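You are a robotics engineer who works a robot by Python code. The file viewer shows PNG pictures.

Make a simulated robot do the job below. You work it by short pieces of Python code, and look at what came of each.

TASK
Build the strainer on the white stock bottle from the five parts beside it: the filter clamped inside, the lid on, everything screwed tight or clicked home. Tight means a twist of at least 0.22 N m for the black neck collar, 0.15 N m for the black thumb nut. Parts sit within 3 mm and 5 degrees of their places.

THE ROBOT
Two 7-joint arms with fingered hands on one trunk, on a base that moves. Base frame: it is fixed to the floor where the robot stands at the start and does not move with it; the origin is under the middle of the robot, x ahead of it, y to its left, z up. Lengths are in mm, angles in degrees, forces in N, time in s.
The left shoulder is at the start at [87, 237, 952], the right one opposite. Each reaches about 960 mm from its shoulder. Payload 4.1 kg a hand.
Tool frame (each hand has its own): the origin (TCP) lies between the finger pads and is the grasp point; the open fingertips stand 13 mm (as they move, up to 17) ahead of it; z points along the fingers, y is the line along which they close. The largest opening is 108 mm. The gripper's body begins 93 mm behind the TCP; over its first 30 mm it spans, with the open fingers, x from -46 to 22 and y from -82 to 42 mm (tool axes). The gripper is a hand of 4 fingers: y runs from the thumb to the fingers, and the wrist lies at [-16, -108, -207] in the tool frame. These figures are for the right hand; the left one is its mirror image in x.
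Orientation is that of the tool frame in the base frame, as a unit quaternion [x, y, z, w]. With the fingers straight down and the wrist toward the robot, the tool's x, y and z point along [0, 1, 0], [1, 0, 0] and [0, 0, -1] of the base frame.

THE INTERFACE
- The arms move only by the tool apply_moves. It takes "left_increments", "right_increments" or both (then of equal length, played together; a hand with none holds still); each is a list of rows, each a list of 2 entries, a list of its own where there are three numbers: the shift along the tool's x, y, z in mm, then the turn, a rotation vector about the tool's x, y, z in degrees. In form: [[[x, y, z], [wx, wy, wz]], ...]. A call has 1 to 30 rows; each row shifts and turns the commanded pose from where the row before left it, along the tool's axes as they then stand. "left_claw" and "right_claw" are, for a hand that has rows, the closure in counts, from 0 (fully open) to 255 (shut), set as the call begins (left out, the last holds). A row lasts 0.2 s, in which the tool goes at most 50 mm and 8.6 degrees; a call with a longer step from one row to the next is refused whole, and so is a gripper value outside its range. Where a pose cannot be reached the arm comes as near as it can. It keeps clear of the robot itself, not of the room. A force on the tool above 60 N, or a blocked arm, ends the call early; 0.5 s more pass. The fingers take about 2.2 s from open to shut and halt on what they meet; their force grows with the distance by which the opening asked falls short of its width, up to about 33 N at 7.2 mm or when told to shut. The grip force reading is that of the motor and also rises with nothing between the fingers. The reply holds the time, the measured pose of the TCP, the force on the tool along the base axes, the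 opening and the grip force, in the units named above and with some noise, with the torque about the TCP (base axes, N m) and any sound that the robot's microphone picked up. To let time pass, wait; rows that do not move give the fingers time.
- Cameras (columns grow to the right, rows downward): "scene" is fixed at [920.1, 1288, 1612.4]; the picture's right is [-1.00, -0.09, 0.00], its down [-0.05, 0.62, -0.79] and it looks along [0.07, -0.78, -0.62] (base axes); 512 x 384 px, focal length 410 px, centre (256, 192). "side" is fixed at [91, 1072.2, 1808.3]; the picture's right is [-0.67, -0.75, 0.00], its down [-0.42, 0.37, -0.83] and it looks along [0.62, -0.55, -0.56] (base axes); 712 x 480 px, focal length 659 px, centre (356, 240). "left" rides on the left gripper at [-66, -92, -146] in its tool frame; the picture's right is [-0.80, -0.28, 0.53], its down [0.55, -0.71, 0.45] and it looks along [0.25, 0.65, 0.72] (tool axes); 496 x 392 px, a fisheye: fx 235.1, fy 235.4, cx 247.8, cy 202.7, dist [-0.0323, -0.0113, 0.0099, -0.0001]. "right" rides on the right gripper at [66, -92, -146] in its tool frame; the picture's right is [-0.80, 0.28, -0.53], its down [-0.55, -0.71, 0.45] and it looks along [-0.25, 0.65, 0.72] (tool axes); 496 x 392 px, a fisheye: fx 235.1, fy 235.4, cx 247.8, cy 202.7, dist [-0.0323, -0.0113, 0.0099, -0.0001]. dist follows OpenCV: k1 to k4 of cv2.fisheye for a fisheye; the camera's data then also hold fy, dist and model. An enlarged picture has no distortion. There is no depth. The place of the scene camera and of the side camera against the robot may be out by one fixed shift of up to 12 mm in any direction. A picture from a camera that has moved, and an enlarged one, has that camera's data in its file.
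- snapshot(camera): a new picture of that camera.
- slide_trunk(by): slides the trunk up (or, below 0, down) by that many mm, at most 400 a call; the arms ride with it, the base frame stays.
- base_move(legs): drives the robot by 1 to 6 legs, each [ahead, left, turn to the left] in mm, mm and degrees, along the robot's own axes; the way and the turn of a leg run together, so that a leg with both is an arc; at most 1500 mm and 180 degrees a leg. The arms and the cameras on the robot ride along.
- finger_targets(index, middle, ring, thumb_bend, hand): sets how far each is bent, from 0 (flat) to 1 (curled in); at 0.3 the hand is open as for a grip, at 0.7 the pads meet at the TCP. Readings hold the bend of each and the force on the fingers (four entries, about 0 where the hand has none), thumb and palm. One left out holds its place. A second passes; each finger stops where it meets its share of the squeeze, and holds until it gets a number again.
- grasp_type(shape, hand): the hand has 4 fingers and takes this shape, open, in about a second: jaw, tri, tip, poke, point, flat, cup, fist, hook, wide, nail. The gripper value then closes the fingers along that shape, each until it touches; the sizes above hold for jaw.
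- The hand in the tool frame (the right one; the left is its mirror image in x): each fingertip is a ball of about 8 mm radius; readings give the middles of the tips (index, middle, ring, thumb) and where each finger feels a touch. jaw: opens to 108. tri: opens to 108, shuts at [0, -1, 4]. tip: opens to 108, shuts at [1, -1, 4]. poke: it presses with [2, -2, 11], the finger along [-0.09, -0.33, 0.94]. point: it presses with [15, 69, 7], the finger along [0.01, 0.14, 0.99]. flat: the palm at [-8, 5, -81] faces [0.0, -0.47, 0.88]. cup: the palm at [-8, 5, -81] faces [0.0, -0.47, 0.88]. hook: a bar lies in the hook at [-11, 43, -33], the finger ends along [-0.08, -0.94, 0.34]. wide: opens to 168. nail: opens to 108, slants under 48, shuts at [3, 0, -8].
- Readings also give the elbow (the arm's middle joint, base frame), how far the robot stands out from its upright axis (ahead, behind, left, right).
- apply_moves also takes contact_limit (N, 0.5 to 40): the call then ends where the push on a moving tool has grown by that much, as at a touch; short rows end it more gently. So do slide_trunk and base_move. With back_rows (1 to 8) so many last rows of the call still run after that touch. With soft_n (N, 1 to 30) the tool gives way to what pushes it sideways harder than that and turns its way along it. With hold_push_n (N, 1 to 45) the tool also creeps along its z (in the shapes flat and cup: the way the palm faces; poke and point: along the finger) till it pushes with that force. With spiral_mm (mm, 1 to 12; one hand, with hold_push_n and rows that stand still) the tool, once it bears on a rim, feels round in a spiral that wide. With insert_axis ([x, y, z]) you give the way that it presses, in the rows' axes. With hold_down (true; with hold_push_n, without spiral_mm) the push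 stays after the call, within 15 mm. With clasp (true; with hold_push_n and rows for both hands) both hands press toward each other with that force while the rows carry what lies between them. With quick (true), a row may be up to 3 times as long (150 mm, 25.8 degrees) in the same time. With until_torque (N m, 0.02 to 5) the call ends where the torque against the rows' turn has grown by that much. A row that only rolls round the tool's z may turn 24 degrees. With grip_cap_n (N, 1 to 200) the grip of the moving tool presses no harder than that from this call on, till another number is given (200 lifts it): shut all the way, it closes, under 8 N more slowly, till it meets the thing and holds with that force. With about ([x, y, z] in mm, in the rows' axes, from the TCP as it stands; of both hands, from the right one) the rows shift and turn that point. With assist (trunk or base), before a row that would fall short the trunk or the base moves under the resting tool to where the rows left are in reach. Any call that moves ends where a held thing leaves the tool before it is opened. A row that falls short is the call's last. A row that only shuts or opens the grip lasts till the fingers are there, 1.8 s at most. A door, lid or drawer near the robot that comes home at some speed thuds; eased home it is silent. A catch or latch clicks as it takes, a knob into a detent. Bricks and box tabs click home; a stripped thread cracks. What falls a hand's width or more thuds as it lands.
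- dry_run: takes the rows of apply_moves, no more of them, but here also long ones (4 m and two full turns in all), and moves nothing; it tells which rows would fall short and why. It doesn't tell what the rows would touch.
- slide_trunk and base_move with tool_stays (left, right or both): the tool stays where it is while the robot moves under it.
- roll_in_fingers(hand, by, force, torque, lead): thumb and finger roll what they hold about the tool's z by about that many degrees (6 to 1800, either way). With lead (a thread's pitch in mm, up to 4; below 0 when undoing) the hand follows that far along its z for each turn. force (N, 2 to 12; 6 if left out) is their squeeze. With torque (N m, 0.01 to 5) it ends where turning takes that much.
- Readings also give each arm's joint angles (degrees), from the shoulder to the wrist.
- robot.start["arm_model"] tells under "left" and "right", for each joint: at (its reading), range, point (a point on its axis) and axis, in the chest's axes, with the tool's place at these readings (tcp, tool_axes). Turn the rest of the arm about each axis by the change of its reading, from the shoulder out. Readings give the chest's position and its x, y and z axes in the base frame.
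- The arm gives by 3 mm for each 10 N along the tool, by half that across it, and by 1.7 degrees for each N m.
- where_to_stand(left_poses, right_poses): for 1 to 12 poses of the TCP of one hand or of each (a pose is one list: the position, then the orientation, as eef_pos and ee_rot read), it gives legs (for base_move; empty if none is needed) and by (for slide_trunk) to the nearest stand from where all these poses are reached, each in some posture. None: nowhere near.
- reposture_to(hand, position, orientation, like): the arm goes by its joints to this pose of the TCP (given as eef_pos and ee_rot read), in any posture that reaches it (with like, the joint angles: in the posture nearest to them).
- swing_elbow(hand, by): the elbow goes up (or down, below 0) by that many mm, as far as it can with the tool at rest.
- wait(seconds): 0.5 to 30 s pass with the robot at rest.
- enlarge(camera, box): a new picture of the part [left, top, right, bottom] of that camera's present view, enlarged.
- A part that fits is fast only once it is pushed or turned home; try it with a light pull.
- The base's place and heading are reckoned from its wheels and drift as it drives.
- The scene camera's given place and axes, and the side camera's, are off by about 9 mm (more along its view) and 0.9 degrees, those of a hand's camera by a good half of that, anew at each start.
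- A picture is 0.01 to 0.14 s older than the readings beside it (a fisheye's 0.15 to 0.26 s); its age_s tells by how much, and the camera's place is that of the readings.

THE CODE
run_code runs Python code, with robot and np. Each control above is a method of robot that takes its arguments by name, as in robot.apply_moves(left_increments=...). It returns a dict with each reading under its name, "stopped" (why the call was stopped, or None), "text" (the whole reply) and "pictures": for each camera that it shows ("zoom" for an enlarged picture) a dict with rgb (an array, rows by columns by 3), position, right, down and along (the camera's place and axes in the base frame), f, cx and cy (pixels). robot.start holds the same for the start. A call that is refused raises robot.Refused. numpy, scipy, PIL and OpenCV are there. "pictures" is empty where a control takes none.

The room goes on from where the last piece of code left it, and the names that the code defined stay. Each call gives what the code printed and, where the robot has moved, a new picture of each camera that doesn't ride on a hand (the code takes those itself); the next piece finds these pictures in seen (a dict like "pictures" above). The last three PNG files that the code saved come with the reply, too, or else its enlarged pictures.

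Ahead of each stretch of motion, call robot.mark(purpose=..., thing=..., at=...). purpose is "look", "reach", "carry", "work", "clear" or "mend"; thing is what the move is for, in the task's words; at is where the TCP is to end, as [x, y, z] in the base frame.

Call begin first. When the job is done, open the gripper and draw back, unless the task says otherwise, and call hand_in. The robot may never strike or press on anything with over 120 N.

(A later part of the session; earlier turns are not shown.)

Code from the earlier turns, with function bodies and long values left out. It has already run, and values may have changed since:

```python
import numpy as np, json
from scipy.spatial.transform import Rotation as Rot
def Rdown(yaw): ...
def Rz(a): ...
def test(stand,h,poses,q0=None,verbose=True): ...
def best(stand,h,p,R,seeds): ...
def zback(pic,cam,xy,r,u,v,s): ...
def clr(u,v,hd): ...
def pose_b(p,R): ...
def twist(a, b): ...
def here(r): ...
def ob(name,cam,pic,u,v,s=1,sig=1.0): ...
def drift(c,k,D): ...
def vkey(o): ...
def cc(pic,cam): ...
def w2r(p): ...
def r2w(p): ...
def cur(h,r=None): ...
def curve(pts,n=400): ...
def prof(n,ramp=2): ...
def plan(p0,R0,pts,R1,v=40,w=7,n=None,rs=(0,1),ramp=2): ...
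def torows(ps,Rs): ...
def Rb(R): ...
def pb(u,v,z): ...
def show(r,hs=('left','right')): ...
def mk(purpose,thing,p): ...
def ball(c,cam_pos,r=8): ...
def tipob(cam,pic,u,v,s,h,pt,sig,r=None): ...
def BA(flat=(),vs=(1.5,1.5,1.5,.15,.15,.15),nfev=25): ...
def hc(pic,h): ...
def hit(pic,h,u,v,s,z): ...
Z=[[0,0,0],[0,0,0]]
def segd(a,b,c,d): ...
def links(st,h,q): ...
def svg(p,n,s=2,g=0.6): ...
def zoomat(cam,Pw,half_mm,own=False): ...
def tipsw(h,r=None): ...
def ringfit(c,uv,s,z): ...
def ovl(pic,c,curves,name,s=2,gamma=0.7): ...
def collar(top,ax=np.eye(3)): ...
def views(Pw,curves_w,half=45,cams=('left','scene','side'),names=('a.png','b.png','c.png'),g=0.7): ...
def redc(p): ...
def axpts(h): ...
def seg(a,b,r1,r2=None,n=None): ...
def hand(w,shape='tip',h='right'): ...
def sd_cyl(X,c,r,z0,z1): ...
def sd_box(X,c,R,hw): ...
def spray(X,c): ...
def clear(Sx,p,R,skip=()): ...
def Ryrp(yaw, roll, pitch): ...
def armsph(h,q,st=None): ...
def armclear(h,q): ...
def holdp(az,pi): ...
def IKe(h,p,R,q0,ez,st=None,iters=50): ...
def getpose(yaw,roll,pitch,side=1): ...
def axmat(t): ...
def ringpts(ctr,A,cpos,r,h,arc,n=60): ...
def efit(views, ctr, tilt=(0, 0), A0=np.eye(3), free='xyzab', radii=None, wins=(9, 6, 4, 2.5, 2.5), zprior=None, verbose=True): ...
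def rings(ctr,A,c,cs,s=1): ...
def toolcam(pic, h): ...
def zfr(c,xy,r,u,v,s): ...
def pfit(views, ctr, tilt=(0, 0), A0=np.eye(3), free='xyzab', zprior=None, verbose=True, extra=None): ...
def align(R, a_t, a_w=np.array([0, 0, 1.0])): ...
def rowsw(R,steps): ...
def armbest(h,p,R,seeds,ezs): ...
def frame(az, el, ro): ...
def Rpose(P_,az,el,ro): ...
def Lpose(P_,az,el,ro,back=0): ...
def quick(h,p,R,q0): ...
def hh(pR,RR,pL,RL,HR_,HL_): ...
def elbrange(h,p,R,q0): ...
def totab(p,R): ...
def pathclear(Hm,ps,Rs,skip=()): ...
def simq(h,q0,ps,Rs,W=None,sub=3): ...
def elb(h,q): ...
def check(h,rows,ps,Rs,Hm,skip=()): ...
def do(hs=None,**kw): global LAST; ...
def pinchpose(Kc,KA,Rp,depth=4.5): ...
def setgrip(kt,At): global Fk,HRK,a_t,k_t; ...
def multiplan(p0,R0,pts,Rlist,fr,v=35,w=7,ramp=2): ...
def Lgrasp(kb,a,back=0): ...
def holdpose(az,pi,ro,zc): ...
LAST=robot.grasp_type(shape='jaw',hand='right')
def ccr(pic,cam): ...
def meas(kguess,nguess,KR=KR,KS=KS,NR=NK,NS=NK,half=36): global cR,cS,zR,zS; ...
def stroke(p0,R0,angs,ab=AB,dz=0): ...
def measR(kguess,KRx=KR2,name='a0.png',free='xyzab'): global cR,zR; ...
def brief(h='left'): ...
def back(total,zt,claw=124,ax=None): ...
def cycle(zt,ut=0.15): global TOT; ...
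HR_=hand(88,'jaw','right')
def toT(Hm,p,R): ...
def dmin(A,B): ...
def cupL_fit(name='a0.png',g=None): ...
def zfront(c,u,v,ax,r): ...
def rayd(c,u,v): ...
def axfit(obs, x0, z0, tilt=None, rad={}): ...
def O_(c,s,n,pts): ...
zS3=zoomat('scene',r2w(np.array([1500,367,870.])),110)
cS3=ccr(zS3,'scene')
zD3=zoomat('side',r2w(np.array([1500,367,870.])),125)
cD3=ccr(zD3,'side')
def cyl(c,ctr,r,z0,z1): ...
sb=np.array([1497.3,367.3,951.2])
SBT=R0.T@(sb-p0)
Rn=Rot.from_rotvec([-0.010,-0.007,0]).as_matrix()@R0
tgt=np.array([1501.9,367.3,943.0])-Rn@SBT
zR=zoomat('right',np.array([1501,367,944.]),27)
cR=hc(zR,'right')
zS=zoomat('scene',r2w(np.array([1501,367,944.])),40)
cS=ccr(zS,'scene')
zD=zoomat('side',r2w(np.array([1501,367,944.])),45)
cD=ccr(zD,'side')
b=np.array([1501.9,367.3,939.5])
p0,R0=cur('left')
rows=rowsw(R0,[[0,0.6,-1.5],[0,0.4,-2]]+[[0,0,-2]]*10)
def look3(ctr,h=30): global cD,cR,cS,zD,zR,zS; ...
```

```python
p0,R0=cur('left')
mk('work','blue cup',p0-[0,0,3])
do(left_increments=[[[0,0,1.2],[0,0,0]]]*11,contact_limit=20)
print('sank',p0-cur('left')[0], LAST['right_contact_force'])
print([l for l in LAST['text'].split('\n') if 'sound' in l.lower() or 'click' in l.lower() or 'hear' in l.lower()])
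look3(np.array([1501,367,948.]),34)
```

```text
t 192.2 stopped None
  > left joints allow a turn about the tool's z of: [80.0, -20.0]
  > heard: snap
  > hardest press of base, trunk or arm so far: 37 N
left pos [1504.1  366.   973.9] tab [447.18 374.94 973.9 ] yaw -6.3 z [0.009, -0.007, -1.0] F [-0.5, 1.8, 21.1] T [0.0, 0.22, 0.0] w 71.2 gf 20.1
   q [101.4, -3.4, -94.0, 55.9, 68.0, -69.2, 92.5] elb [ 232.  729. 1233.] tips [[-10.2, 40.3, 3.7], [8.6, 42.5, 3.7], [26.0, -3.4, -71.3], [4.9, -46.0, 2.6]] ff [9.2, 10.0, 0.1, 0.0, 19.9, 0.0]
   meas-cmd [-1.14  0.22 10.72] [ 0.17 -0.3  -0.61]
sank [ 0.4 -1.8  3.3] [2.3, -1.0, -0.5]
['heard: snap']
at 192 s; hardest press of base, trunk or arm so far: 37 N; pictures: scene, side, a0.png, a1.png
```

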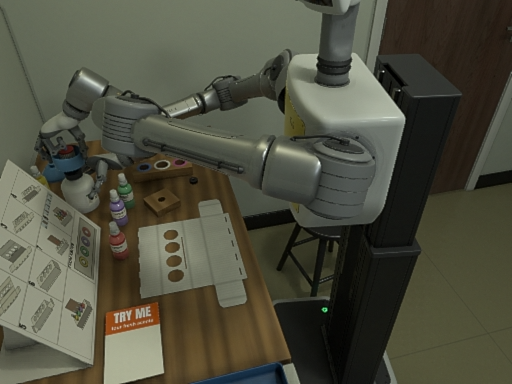

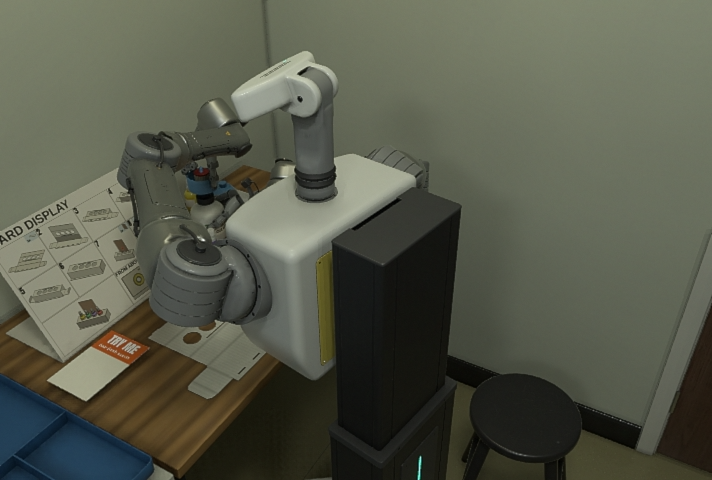

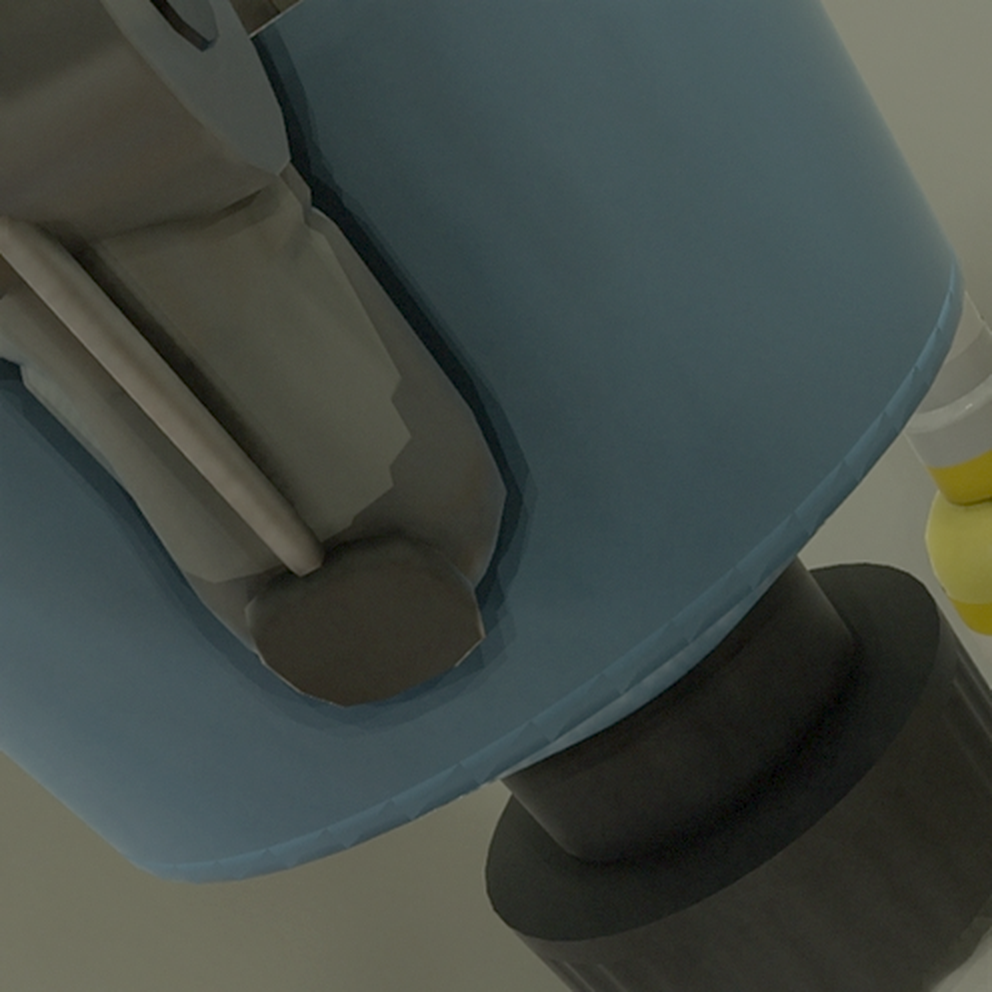

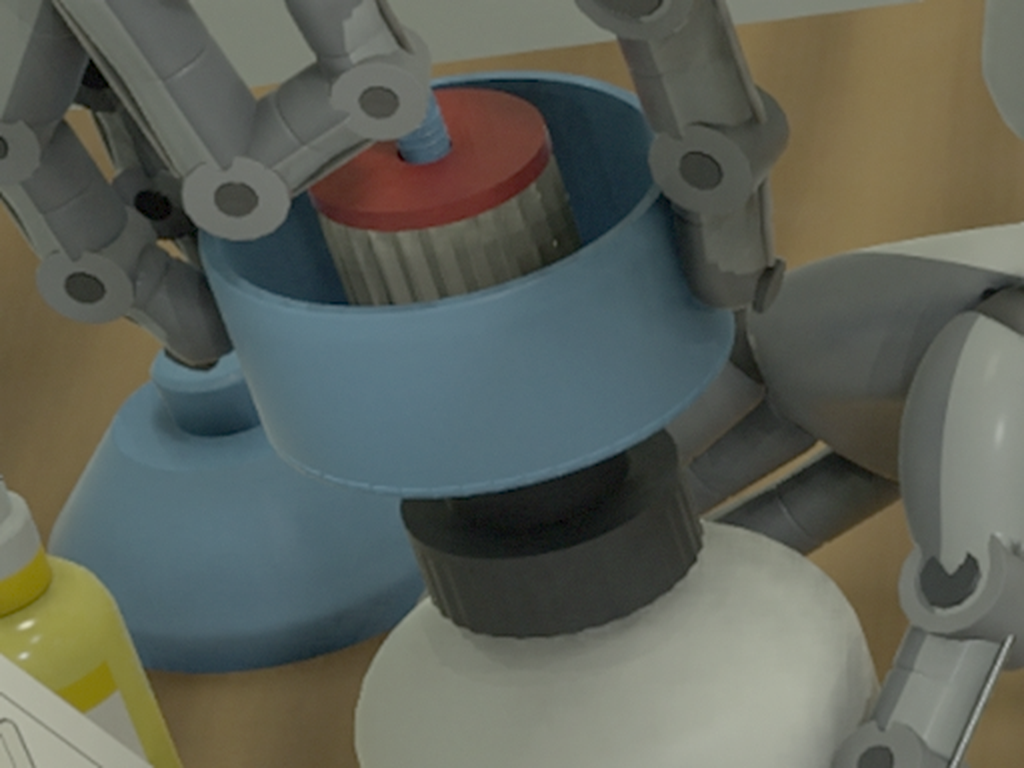

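```python
p0,R0=cur('left')
do(left_increments=[[[0,0,-4],[0,0,0]],[[0,0,-4],[0,0,0]],[[0,0,-3],[0,0,0.6]],[[0,0,-2],[0,0,1.0]],[[0,0,-1],[0,0,1.0]],Z,Z],about=[3,-2,0])
print('rose',cur('left')[0]-p0,'R',LAST['right_contact_force'],LAST['right_ft_torque'],{k:v for k,v in LAST.items() if 'mean' in k})
look3(np.array([1501,367,948.]),34)
```

```text
t 194.1 stopped None
  > left joints allow a turn about the tool's z of: [80.0, -20.0]
  > hardest press of base, trunk or arm so far: 37 N
left pos [1503.5  366.4  976.8] tab [446.75 375.51 976.8 ] yaw -8.5 z [0.007, -0.011, -1.0] F [1.5, -0.2, 0.7] T [0.02, -0.08, 0.16] w 71.1 gf 20.3
   q [101.3, -1.8, -93.5, 58.8, 67.2, -68.4, 91.9] elb [ 237.  738. 1234.] tips [[-10.4, 42.1, 4.0], [10.0, 42.5, 3.7], [26.0, -3.4, -71.3], [4.9, -46.0, 2.6]] ff [9.9, 9.9, 0.1, 0.0, 18.9, 0.0]
   meas-cmd [0. 0. 0.] [0. 0. 0.]
rose [-0.6  0.4  2.9] R [-1.5, 0.8, 0.6] [-0.05, -0.09, -0.18] {'left_mean force': [1.67, -0.21, -0.11], 'right_mean force': [-1.34, 0.79, -0.21]}
at 194 s; hardest press of base, trunk or arm so far: 37 N; pictures: scene, side, a0.png, a1.png
```

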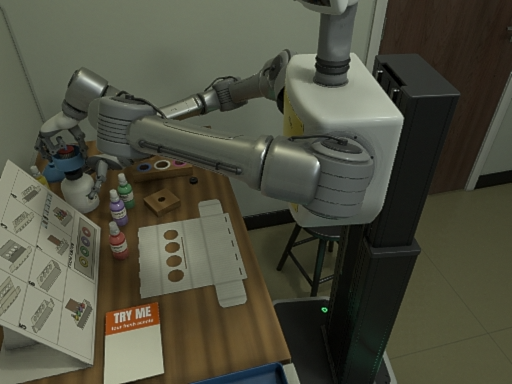

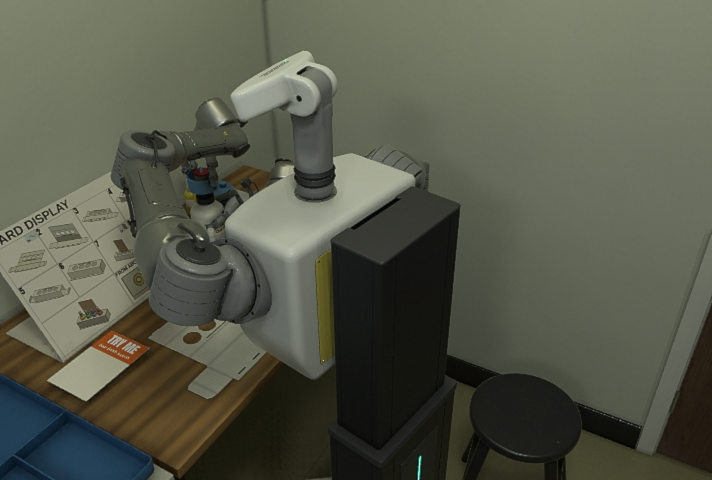

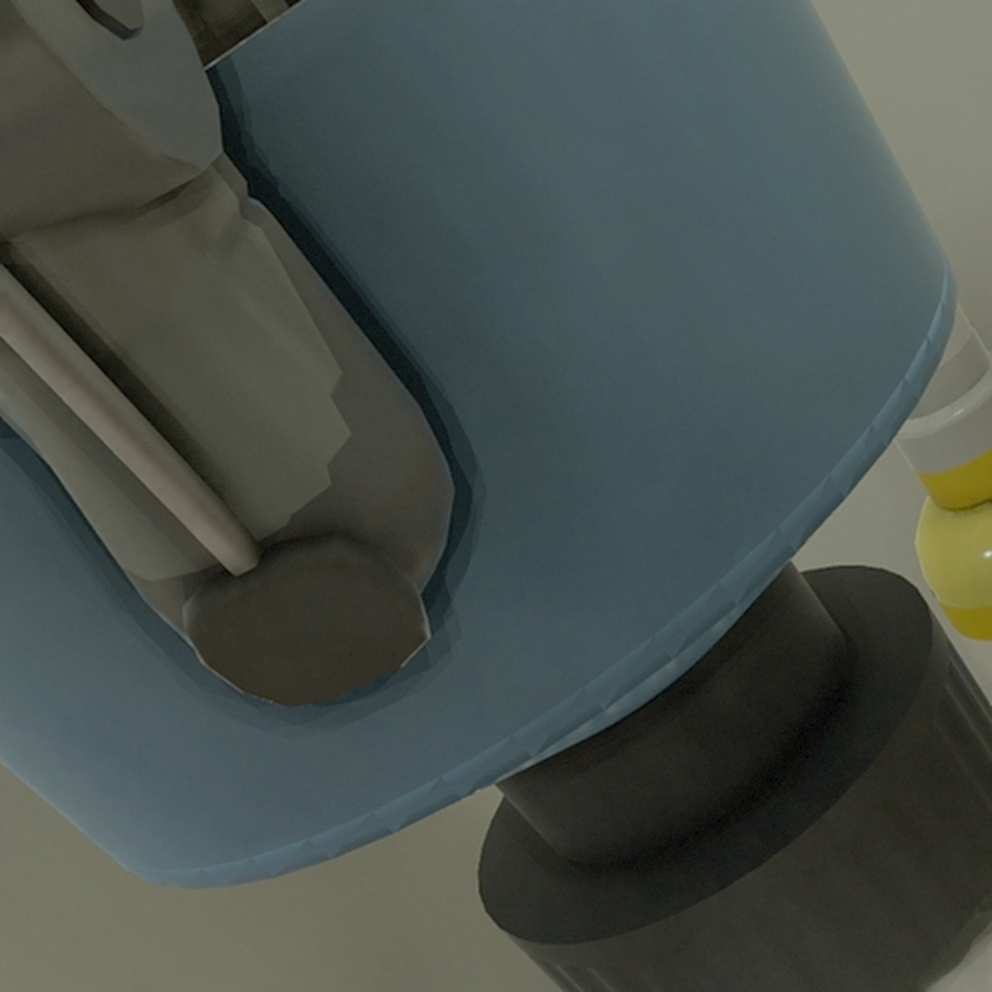

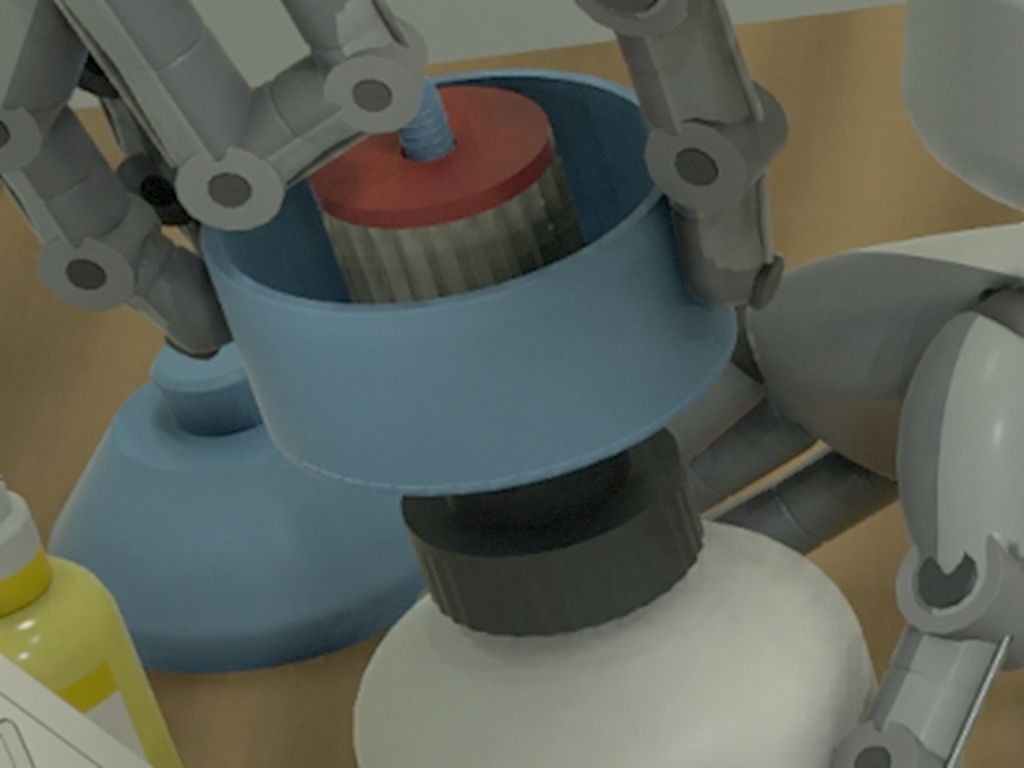

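```python
p0,R0=cur('left')
do(left_increments=[[[0,0,-1.5],[0,0,0.4]],[[0,0,-1.5],[0,0,0.4]],[[0,0,-1.0],[0,0,0]],Z,Z],about=[3,-2,0])
print('rose',cur('left')[0]-p0,'R',LAST['right_contact_force'],LAST['right_ft_torque'],{k:v for k,v in LAST.items() if 'mean' in k})
look3(np.array([1501,367,948.]),34)
```

```text
t 195.6 stopped None
  > left joints allow a turn about the tool's z of: [80.0, -20.0]
  > hardest press of base, trunk or arm so far: 37 N
left pos [1503.1  365.5  978.1] tab [446.07 374.8  978.1 ] yaw -9.4 z [0.005, -0.009, -1.0] F [1.7, 0.5, -5.4] T [0.02, -0.12, 0.18] w 71.2 gf 19.7
   q [101.5, -1.5, -93.3, 59.2, 67.1, -68.2, 91.3] elb [ 241.  741. 1238.] tips [[-9.8, 42.0, 4.0], [10.0, 42.5, 3.7], [26.0, -3.4, -71.3], [4.9, -46.0, 2.6]] ff [9.4, 9.7, 0.0, 0.0, 18.4, 0.0]
   meas-cmd [0. 0. 0.] [0. 0. 0.]
rose [-0.4 -0.9  1.3] R [-1.3, -0.3, 3.0] [-0.08, -0.07, -0.16] {'left_mean force': [1.56, -0.57, -5.16], 'right_mean force': [-1.32, 0.6, 3.54]}
at 196 s; hardest press of base, trunk or arm so far: 37 N; pictures: scene, side, a0.png, a1.png
```

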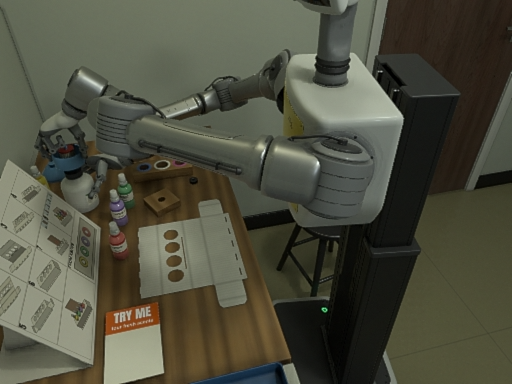

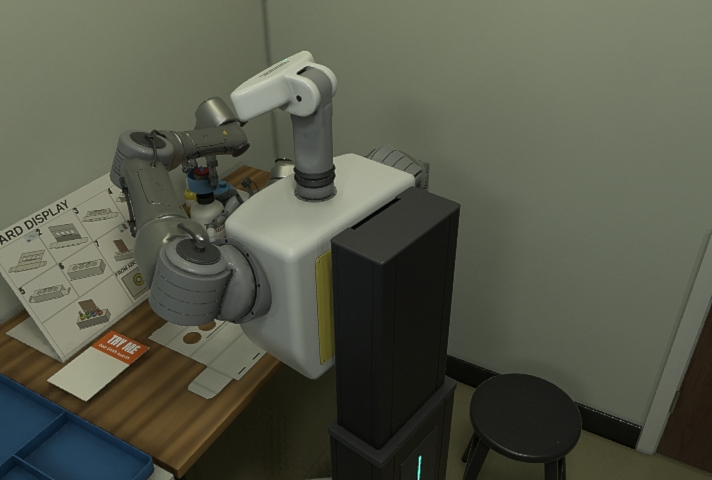

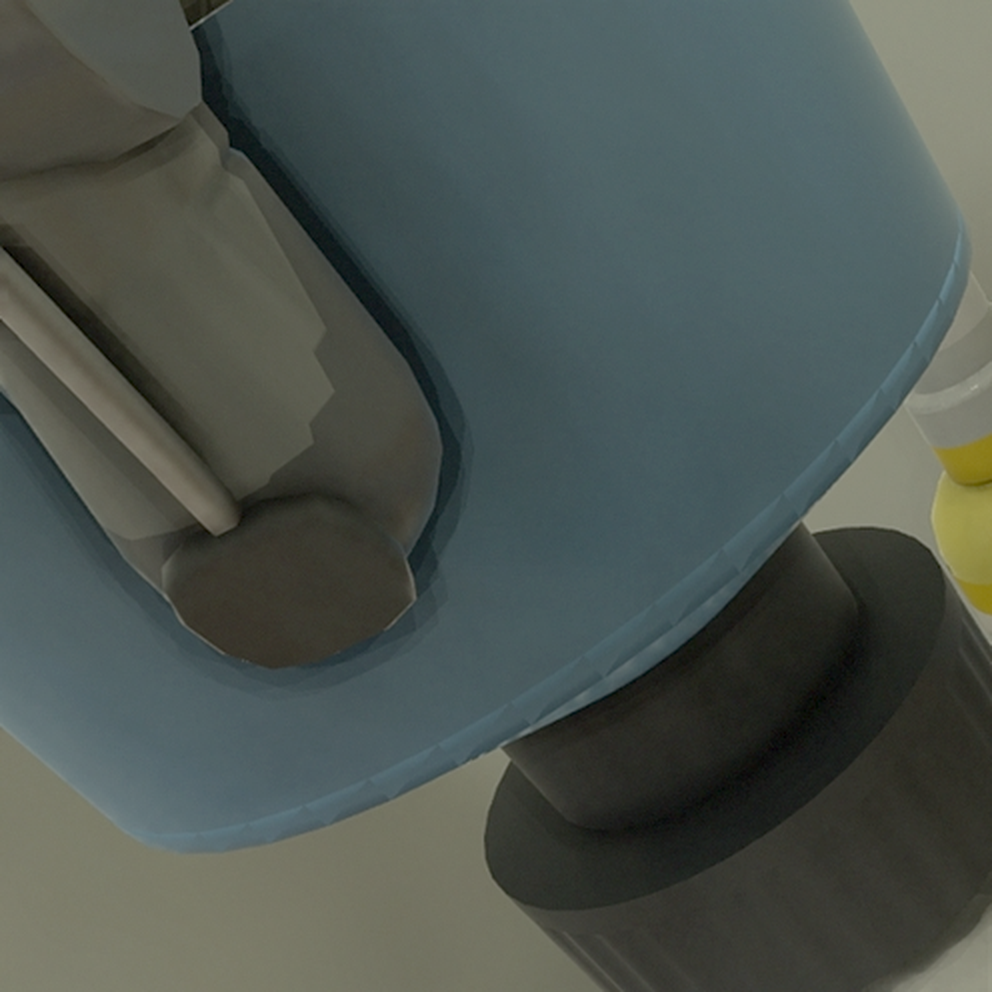

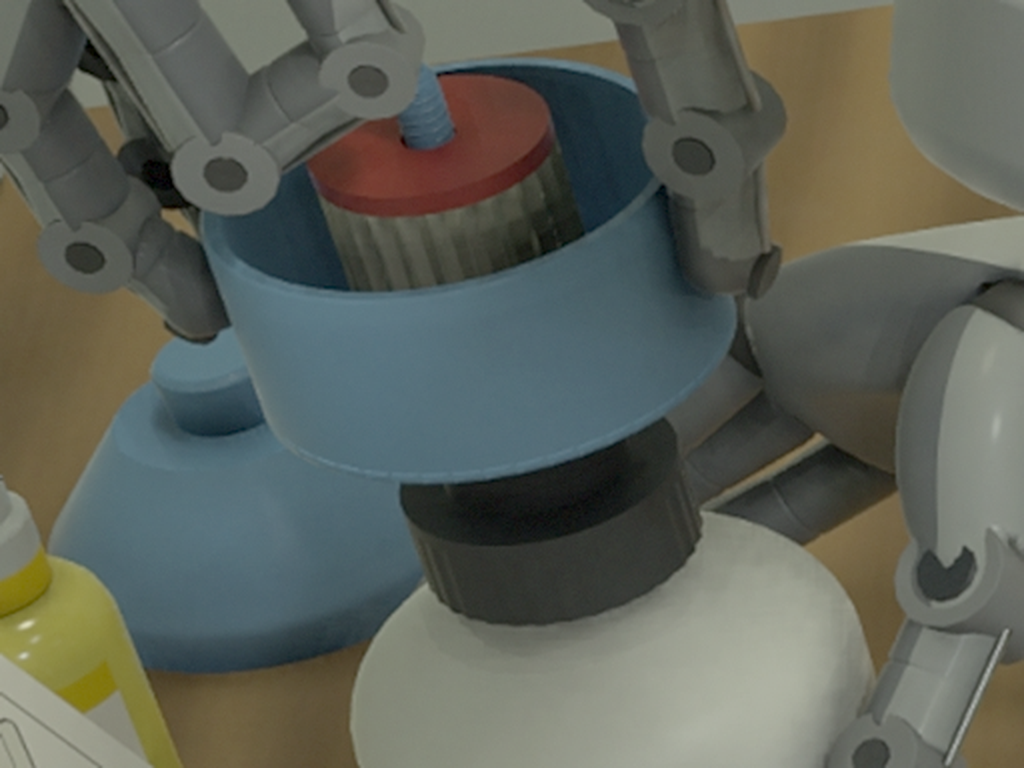

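```python
pR,RR=cur('right'); RALL=np.r_[toT(HR_,pR,RR),np.array(armsph('right',np.array(LAST['right_joint angles'])))]
# nut from the picture taken above the cup is gone; use the scene camera now
zN=zoomat('scene',r2w(pb(109.2,350.3,810)),70); cN=ccr(zN,'scene')
NUT=[(13.4,0,(0,360)),(4.5,0,(0,360))]
Np=pb(109.2,350.3,813.3)
ovl(zN,cN,rings(Np,np.eye(3),cN,NUT+[(13.4,-11,(-90,90))]),'a0.png',2,0.6)
HN=hand(38,'tip','left')
for yaw in (0,-5,-10,-15,-20):
    Rc=Rb(Rdown(yaw))
    o=[]
    for (u,v,z) in ((95,365,920),(100,356,880),(106,351,850),(109,350,830),(109,350,815)):
        p=pb(u,v,z); c=clear(HN,*totab(p,Rc)); o.append((round(dmin(toT(HN,p,Rc),RALL)),round(c['rack'])))
    print(yaw,o)
p0,R0=cur('left')
pa_=p0+[0,0,64]
Rn=Rb(Rdown(-8))
pts=[pb(400,420,1052),pb(290,470,1040),pb(130,450,985),pb(92,372,915),pb(103,353,868),pb(109.2,350.3,845)]
rows,ps,Rs=plan(pa_,R0,pts,Rn,v=40,w=6)
HN2=hand(60,'tip','left')
print(pathclear(HN,ps,Rs)); print([round(dmin(toT(HN,p,R),RALL)) for p,R in zip(ps,Rs)])
qs=simq('left',np.array(LAST['left_joint angles']),[p0]+list(ps),[R0]+list(Rs))
print([round(dmin(np.array(armsph('left',q)),RALL)) for q in qs]); print(np.round(qs[::3]),np.round(qs[-1]))
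print([armclear('left',q) for q in qs[::3]], np.round(elb('left',qs[-1])))
```

```text
0 [(-7, 88), (-3, 52), (6, 32), (16, 28), (20, 23)]
-5 [(-2, 87), (3, 50), (11, 30), (21, 25), (28, 20)]
-10 [(3, 86), (8, 48), (18, 28), (21, 22), (29, 16)]
-15 [(4, 85), (14, 47), (18, 25), (21, 19), (28, 13)]
-20 [(6, 84), (15, 45), (15, 23), (18, 17), (26, 10)]
{'table': 30, 'cup': 56, 'rack': 27, 'nut': 21}
[87, 82, 71, 56, 51, 56, 50, 55, 65, 59, 53, 44, 24, 10, 9, 15, 16]
[142, 146, 159, 180, 202, 206, 178, 150, 122, 94, 66, 41, 20, 8, 7, 11, 15]
[[106.   0. -89.  59.  71. -72.  88.]
 [107.  11. -89.  84.  68. -77. 101.]
 [108.  14. -88. 106.  67. -85. 119.]
 [109.   6. -88. 114.  68. -92. 134.]
 [109.  -9. -90. 105.  67. -93. 140.]
 [104. -19. -98.  89.  63. -86. 138.]] [103. -20. -99.  88.  63. -85. 138.]
[('wall', 230), ('cup', 264), ('cup', 274), ('cup', 286), ('table', 265), ('table', 181)] [ 157.  649. 1199.]
at 196 s; hardest press of base, trunk or arm so far: 37 N; pictures: a0.png
```

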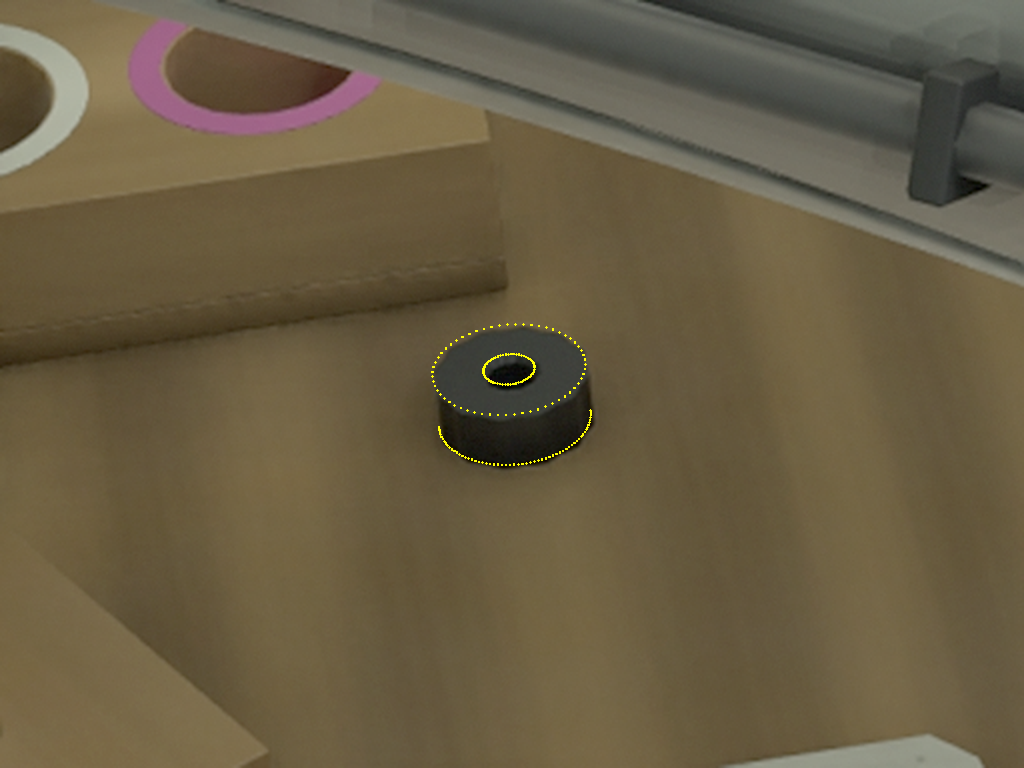

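```python
for yaw in (-12,-17,-22):
    Rn=Rb(Rdown(yaw))
    pts=[pb(400,425,1052),pb(290,480,1035),pb(130,475,950),pb(105,400,872),pb(108,360,846),pb(109.2,350.3,836)]
    rows,ps,Rs=plan(pa_,R0,pts,Rn,v=40,w=6)
    print(yaw,pathclear(HN,ps,Rs)); print([round(dmin(toT(HN,p,R),RALL)) for p,R in zip(ps,Rs)])
    qs=simq('left',np.array(LAST['left_joint angles']),[p0]+list(ps),[R0]+list(Rs))
    print([round(dmin(np.array(armsph('left',q)),RALL)) for q in qs]); print(np.round(qs[-1]))
    pf=pb(109.2,350.3,815); qf=simq('left',qs[-1],[ps[-1],pf],[Rn,Rn])[-1]
    print('final',round(dmin(np.array(armsph('left',qf)),RALL)),round(dmin(toT(HN,pf,Rn),RALL)),round(clear(HN,*totab(pf,Rn))['rack']))
```

```text
-12 {'table': 21, 'cup': 35, 'rack': 23, 'nut': 14}
[87, 83, 73, 59, 55, 62, 57, 61, 67, 71, 61, 51, 41, 28, 19, 19, 19]
[142, 146, 159, 180, 202, 212, 187, 163, 139, 117, 94, 70, 49, 36, 27, 23, 22]
[ 100.  -19. -100.   88.   59.  -84.  135.]
final 29 28 15
-17 {'table': 21, 'cup': 36, 'rack': 20, 'nut': 14}
[87, 83, 73, 60, 56, 62, 56, 60, 66, 69, 59, 49, 40, 28, 19, 18, 17]
[142, 146, 159, 180, 202, 214, 190, 167, 143, 122, 99, 74, 54, 41, 32, 29, 28]
[ 100.  -18. -101.   90.   56.  -82.  132.]
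final 35 27 12
-22 {'table': 21, 'cup': 36, 'rack': 18, 'nut': 14}
[87, 83, 73, 60, 56, 61, 56, 58, 65, 68, 57, 48, 39, 28, 21, 16, 15]
[142, 147, 159, 181, 203, 216, 192, 170, 147, 126, 104, 78, 60, 46, 38, 37, 36]
[ 100.  -17. -101.   92.   53.  -79.  128.]
final 42 25 10
at 196 s; hardest press of base, trunk or arm so far: 37 N; pictures: none, as the robot has not moved
```

```python
p0,R0=cur('left')
mk('clear','blue cup',p0+[0,0,64])
rows=rowsw(R0,[[0,0,-2.5],[0,0,-0.5],[0,0,6],[0,0,18],[-2,1,24],[-4,3,19]])
rows[0][1]=[0,0,-2]
do(left_increments=rows,left_claw=32)
show(LAST,('right',))
mk('reach','black thumb nut',pb(109.2,350.3,815))
LAST=robot.grasp_type(shape='nail',hand='left'); show(LAST,('left',))
zS=zoomat('scene',r2w(np.array([1501,367,985.])),75); cS=ccr(zS,'scene'); svg(zS,'a1.png',2,0.6)
zD=zoomat('side',r2w(np.array([1500,367,985.])),75); cD=ccr(zD,'side'); svg(zD,'a2.png',1.5,0.6)
hr=robot.snapshot(camera='right')['pictures']['right']; svg(hr,'a0.png',2,0.6)
```

```text
t 197.3 stopped None
  > left joints allow a turn about the tool's z of: [90.0, -20.0]
  > hardest press of base, trunk or arm so far: 37 N
left pos [1499.1  370.3 1045. ] tab [ 443.91  380.66 1045.  ] yaw -7.7 z [0.01, -0.01, -1.0] F [-0.6, -0.1, -0.4] T [0.01, -0.03, 0.04] w 95.0 gf 0.1
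   q [106.9, 1.4, -89.6, 61.3, 71.3, -73.0, 90.1] elb [ 239.  745. 1277.] tips [[-8.6, 55.3, 4.1], [9.1, 54.6, 4.1], [27.3, -7.1, -60.1], [7.7, -54.8, 3.9]] ff [0.0, 0.0, 0.0, 0.0, 0.0, 0.0]
   meas-cmd [2.11 1.   2.9 ] [-0.05 -0.26 -0.28]
t 197.3 stopped None
  > left joints allow a turn about the tool's z of: [90.0, -20.0]
  > hardest press of base, trunk or arm so far: 37 N
right pos [1501.3  368.9  857. ] tab [445.51 378.61 857.  ] yaw -46.6 z [0.375, 0.787, -0.49] F [-0.4, 0.8, 0.3] T [-0.03, -0.04, -0.02] w 85.7 gf 12.1
   q [26.6, 57.2, -34.3, 98.2, -155.0, 30.2, -65.1] elb [ -60.  179. 1012.] tips [[9.0, 50.0, 5.0], [-10.8, 51.8, 4.1], [-27.7, 50.6, 0.2], [-4.9, -48.8, 3.4]] ff [4.4, 3.9, 2.6, 0.0, 11.1, 0.0]
t 198.2 stopped None
  > hardest press of base, trunk or arm so far: 37 N
left pos [1499.1  370.  1044.6] tab [ 443.81  380.38 1044.6 ] yaw -7.6 z [0.007, -0.011, -1.0] F [0.0, -0.1, -0.2] T [0.01, 0.02, 0.01] w 100.2 gf 0.1
   q [106.8, 1.4, -89.6, 61.2, 71.3, -73.0, 90.1] elb [ 235.  748. 1278.] tips [[0.5, 60.8, 3.1], [10.1, -3.7, -46.1], [27.3, -7.1, -60.1], [6.8, -61.1, 1.9]] ff [0.0, 0.0, 0.0, 0.0, 0.0, 0.0]
at 202 s; hardest press of base, trunk or arm so far: 37 N; pictures: scene, side, a1.png, a2.png, a0.png
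```

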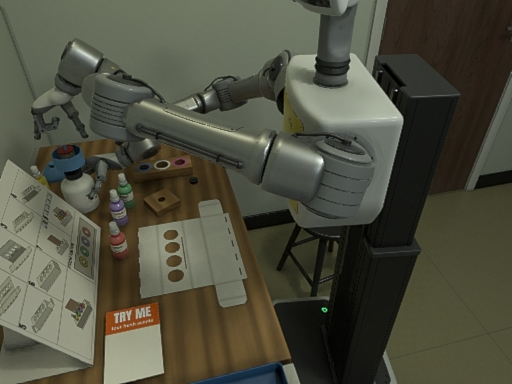

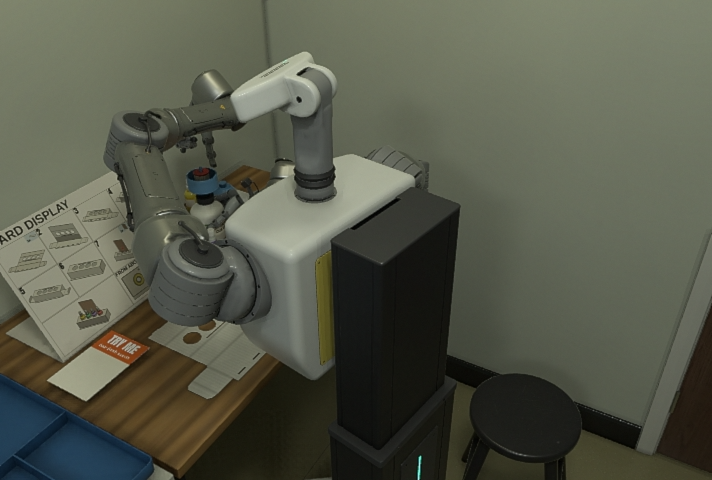

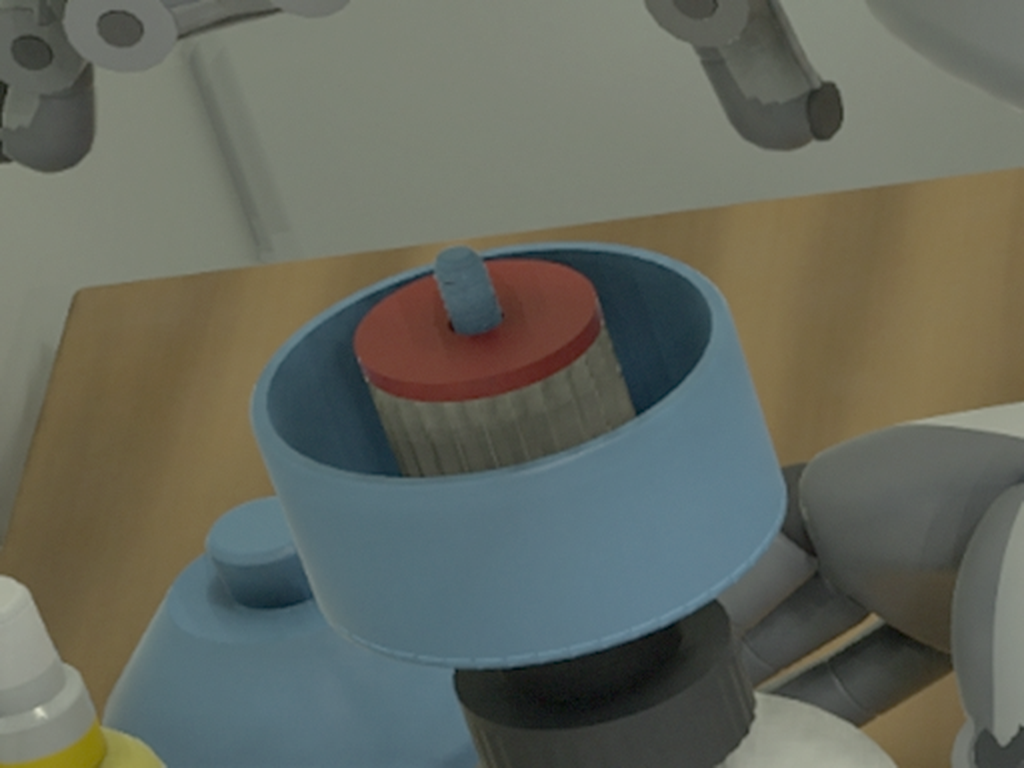

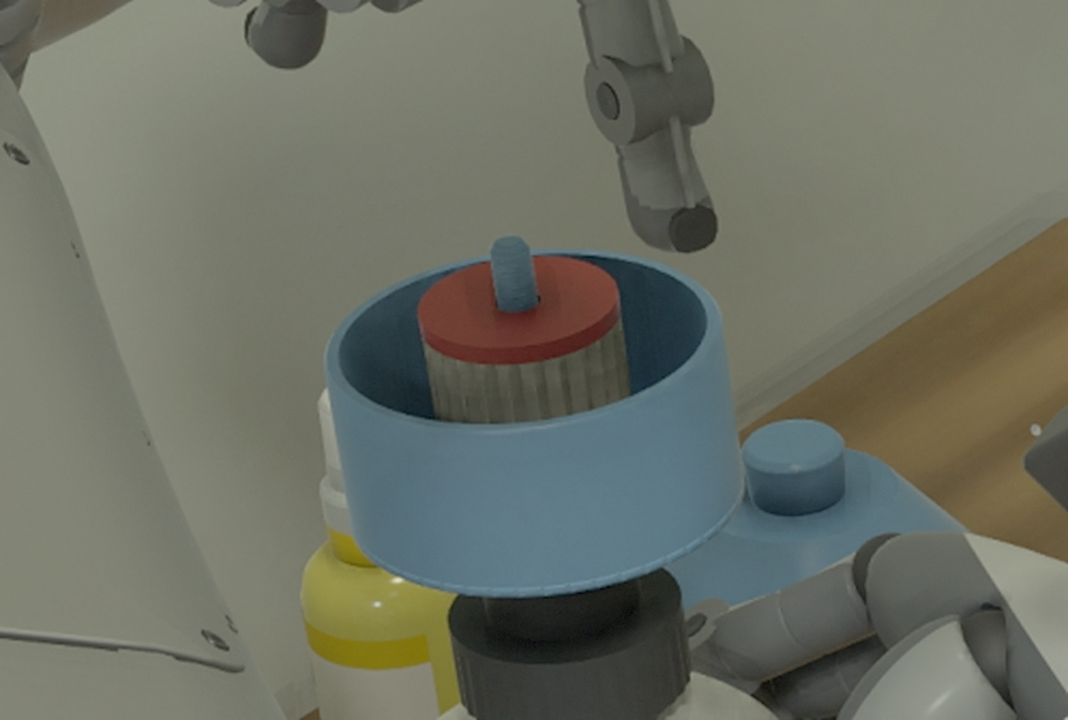

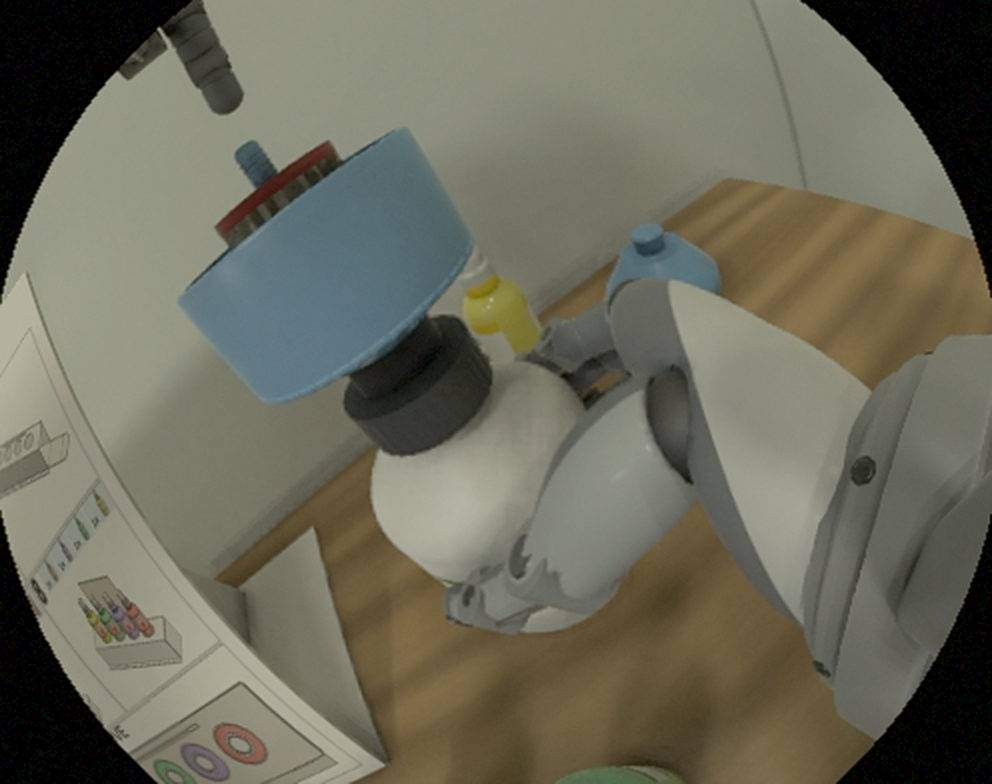

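```python
p0,R0=cur('left')
Rn=Rb(Rdown(-13))
pts=[pb(400,428,1052),pb(290,482,1035),pb(130,477,950),pb(105,402,872),pb(108,360,848),pb(109.2,350.3,838)]
rows,ps,Rs=plan(p0,R0,pts,Rn,v=40,w=6)
check('left',rows,ps,Rs,HN)
d=[round(dmin(toT(HN,p,R),RALL)) for p,R in zip(ps,Rs)]; print(d)
if min(d)>=15:
    do(left_increments=rows,left_claw=165,grip_cap_n=5)
    show(LAST,('right',))
    hl=robot.snapshot(camera='left')['pictures']['left']; svg(hl,'a1.png',2,0.7)
    zL=zoomat('left',pb(109.2,350.3,820),40); cL=hc(zL,'left')
    nL,BL=efit([(zL,cL,NUT)],Np,free='xyz',wins=(14,10,6,4,2.5))[:2]
    ovl(zL,cL,rings(nL,BL,cL,NUT+[(13.4,-11,(-90,90))]),'a0.png',2,0.6)
    print(Np)
```

```text
left 16 rows; hand {'table': 23, 'cup': 35, 'rack': 23, 'nut': 15} arm ('table', 163) margin 4 q [ 101.  -19. -100.   89.   58.  -83.  134.] elb [ 165.  657. 1188.] | every row is in reach
[87, 82, 72, 60, 57, 64, 60, 63, 69, 72, 62, 52, 42, 29, 19, 18, 18]
t 209.1 stopped None
  > left joints allow a turn about the tool's z of: [100.0, 0.0]
  > hardest press of base, trunk or arm so far: 37 N
left pos [1192.4  227.7  836.3] tab [107.19 348.71 836.3 ] yaw -12.7 z [-0.0, 0.006, -1.0] F [-0.2, -0.6, -1.0] T [0.02, 0.01, -0.01] w 38.4 gf 0.1
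   q [90.1, -19.2, -95.6, 87.4, 49.8, -92.5, 127.9] elb [ 170.  677. 1135.] tips [[-1.0, 26.6, -8.3], [8.8, -5.1, -50.7], [26.8, -7.7, -59.3], [1.5, -27.4, -8.5]] ff [0.0, 0.0, 0.0, 0.1, 0.1, 0.1]
   meas-cmd [ 0.59 -0.59  0.43] [ 0.26 -0.08  0.08]
t 209.1 stopped None
  > left joints allow a turn about the tool's z of: [100.0, 0.0]
  > hardest press of base, trunk or arm so far: 37 N
right pos [1501.3  368.7  856.9] tab [445.45 378.42 856.9 ] yaw -46.9 z [0.379, 0.785, -0.49] F [0.3, 1.0, 0.4] T [-0.07, -0.05, -0.01] w 84.3 gf 12.3
   q [26.8, 57.3, -34.3, 98.3, -154.8, 30.6, -65.1] elb [ -59.  179. 1014.] tips [[9.0, 50.0, 5.0], [-8.2, 51.9, 4.2], [-27.6, 50.6, -0.6], [-4.9, -48.8, 3.4]] ff [4.6, 3.9, 2.6, 0.0, 11.0, 0.0]
fit [1192.83  227.37  813.38    0.      0.      1.  ] med 0.59
[1193.76  229.87  813.3 ]
at 209 s; hardest press of base, trunk or arm so far: 37 N; pictures: scene, side, a1.png, a0.png
```

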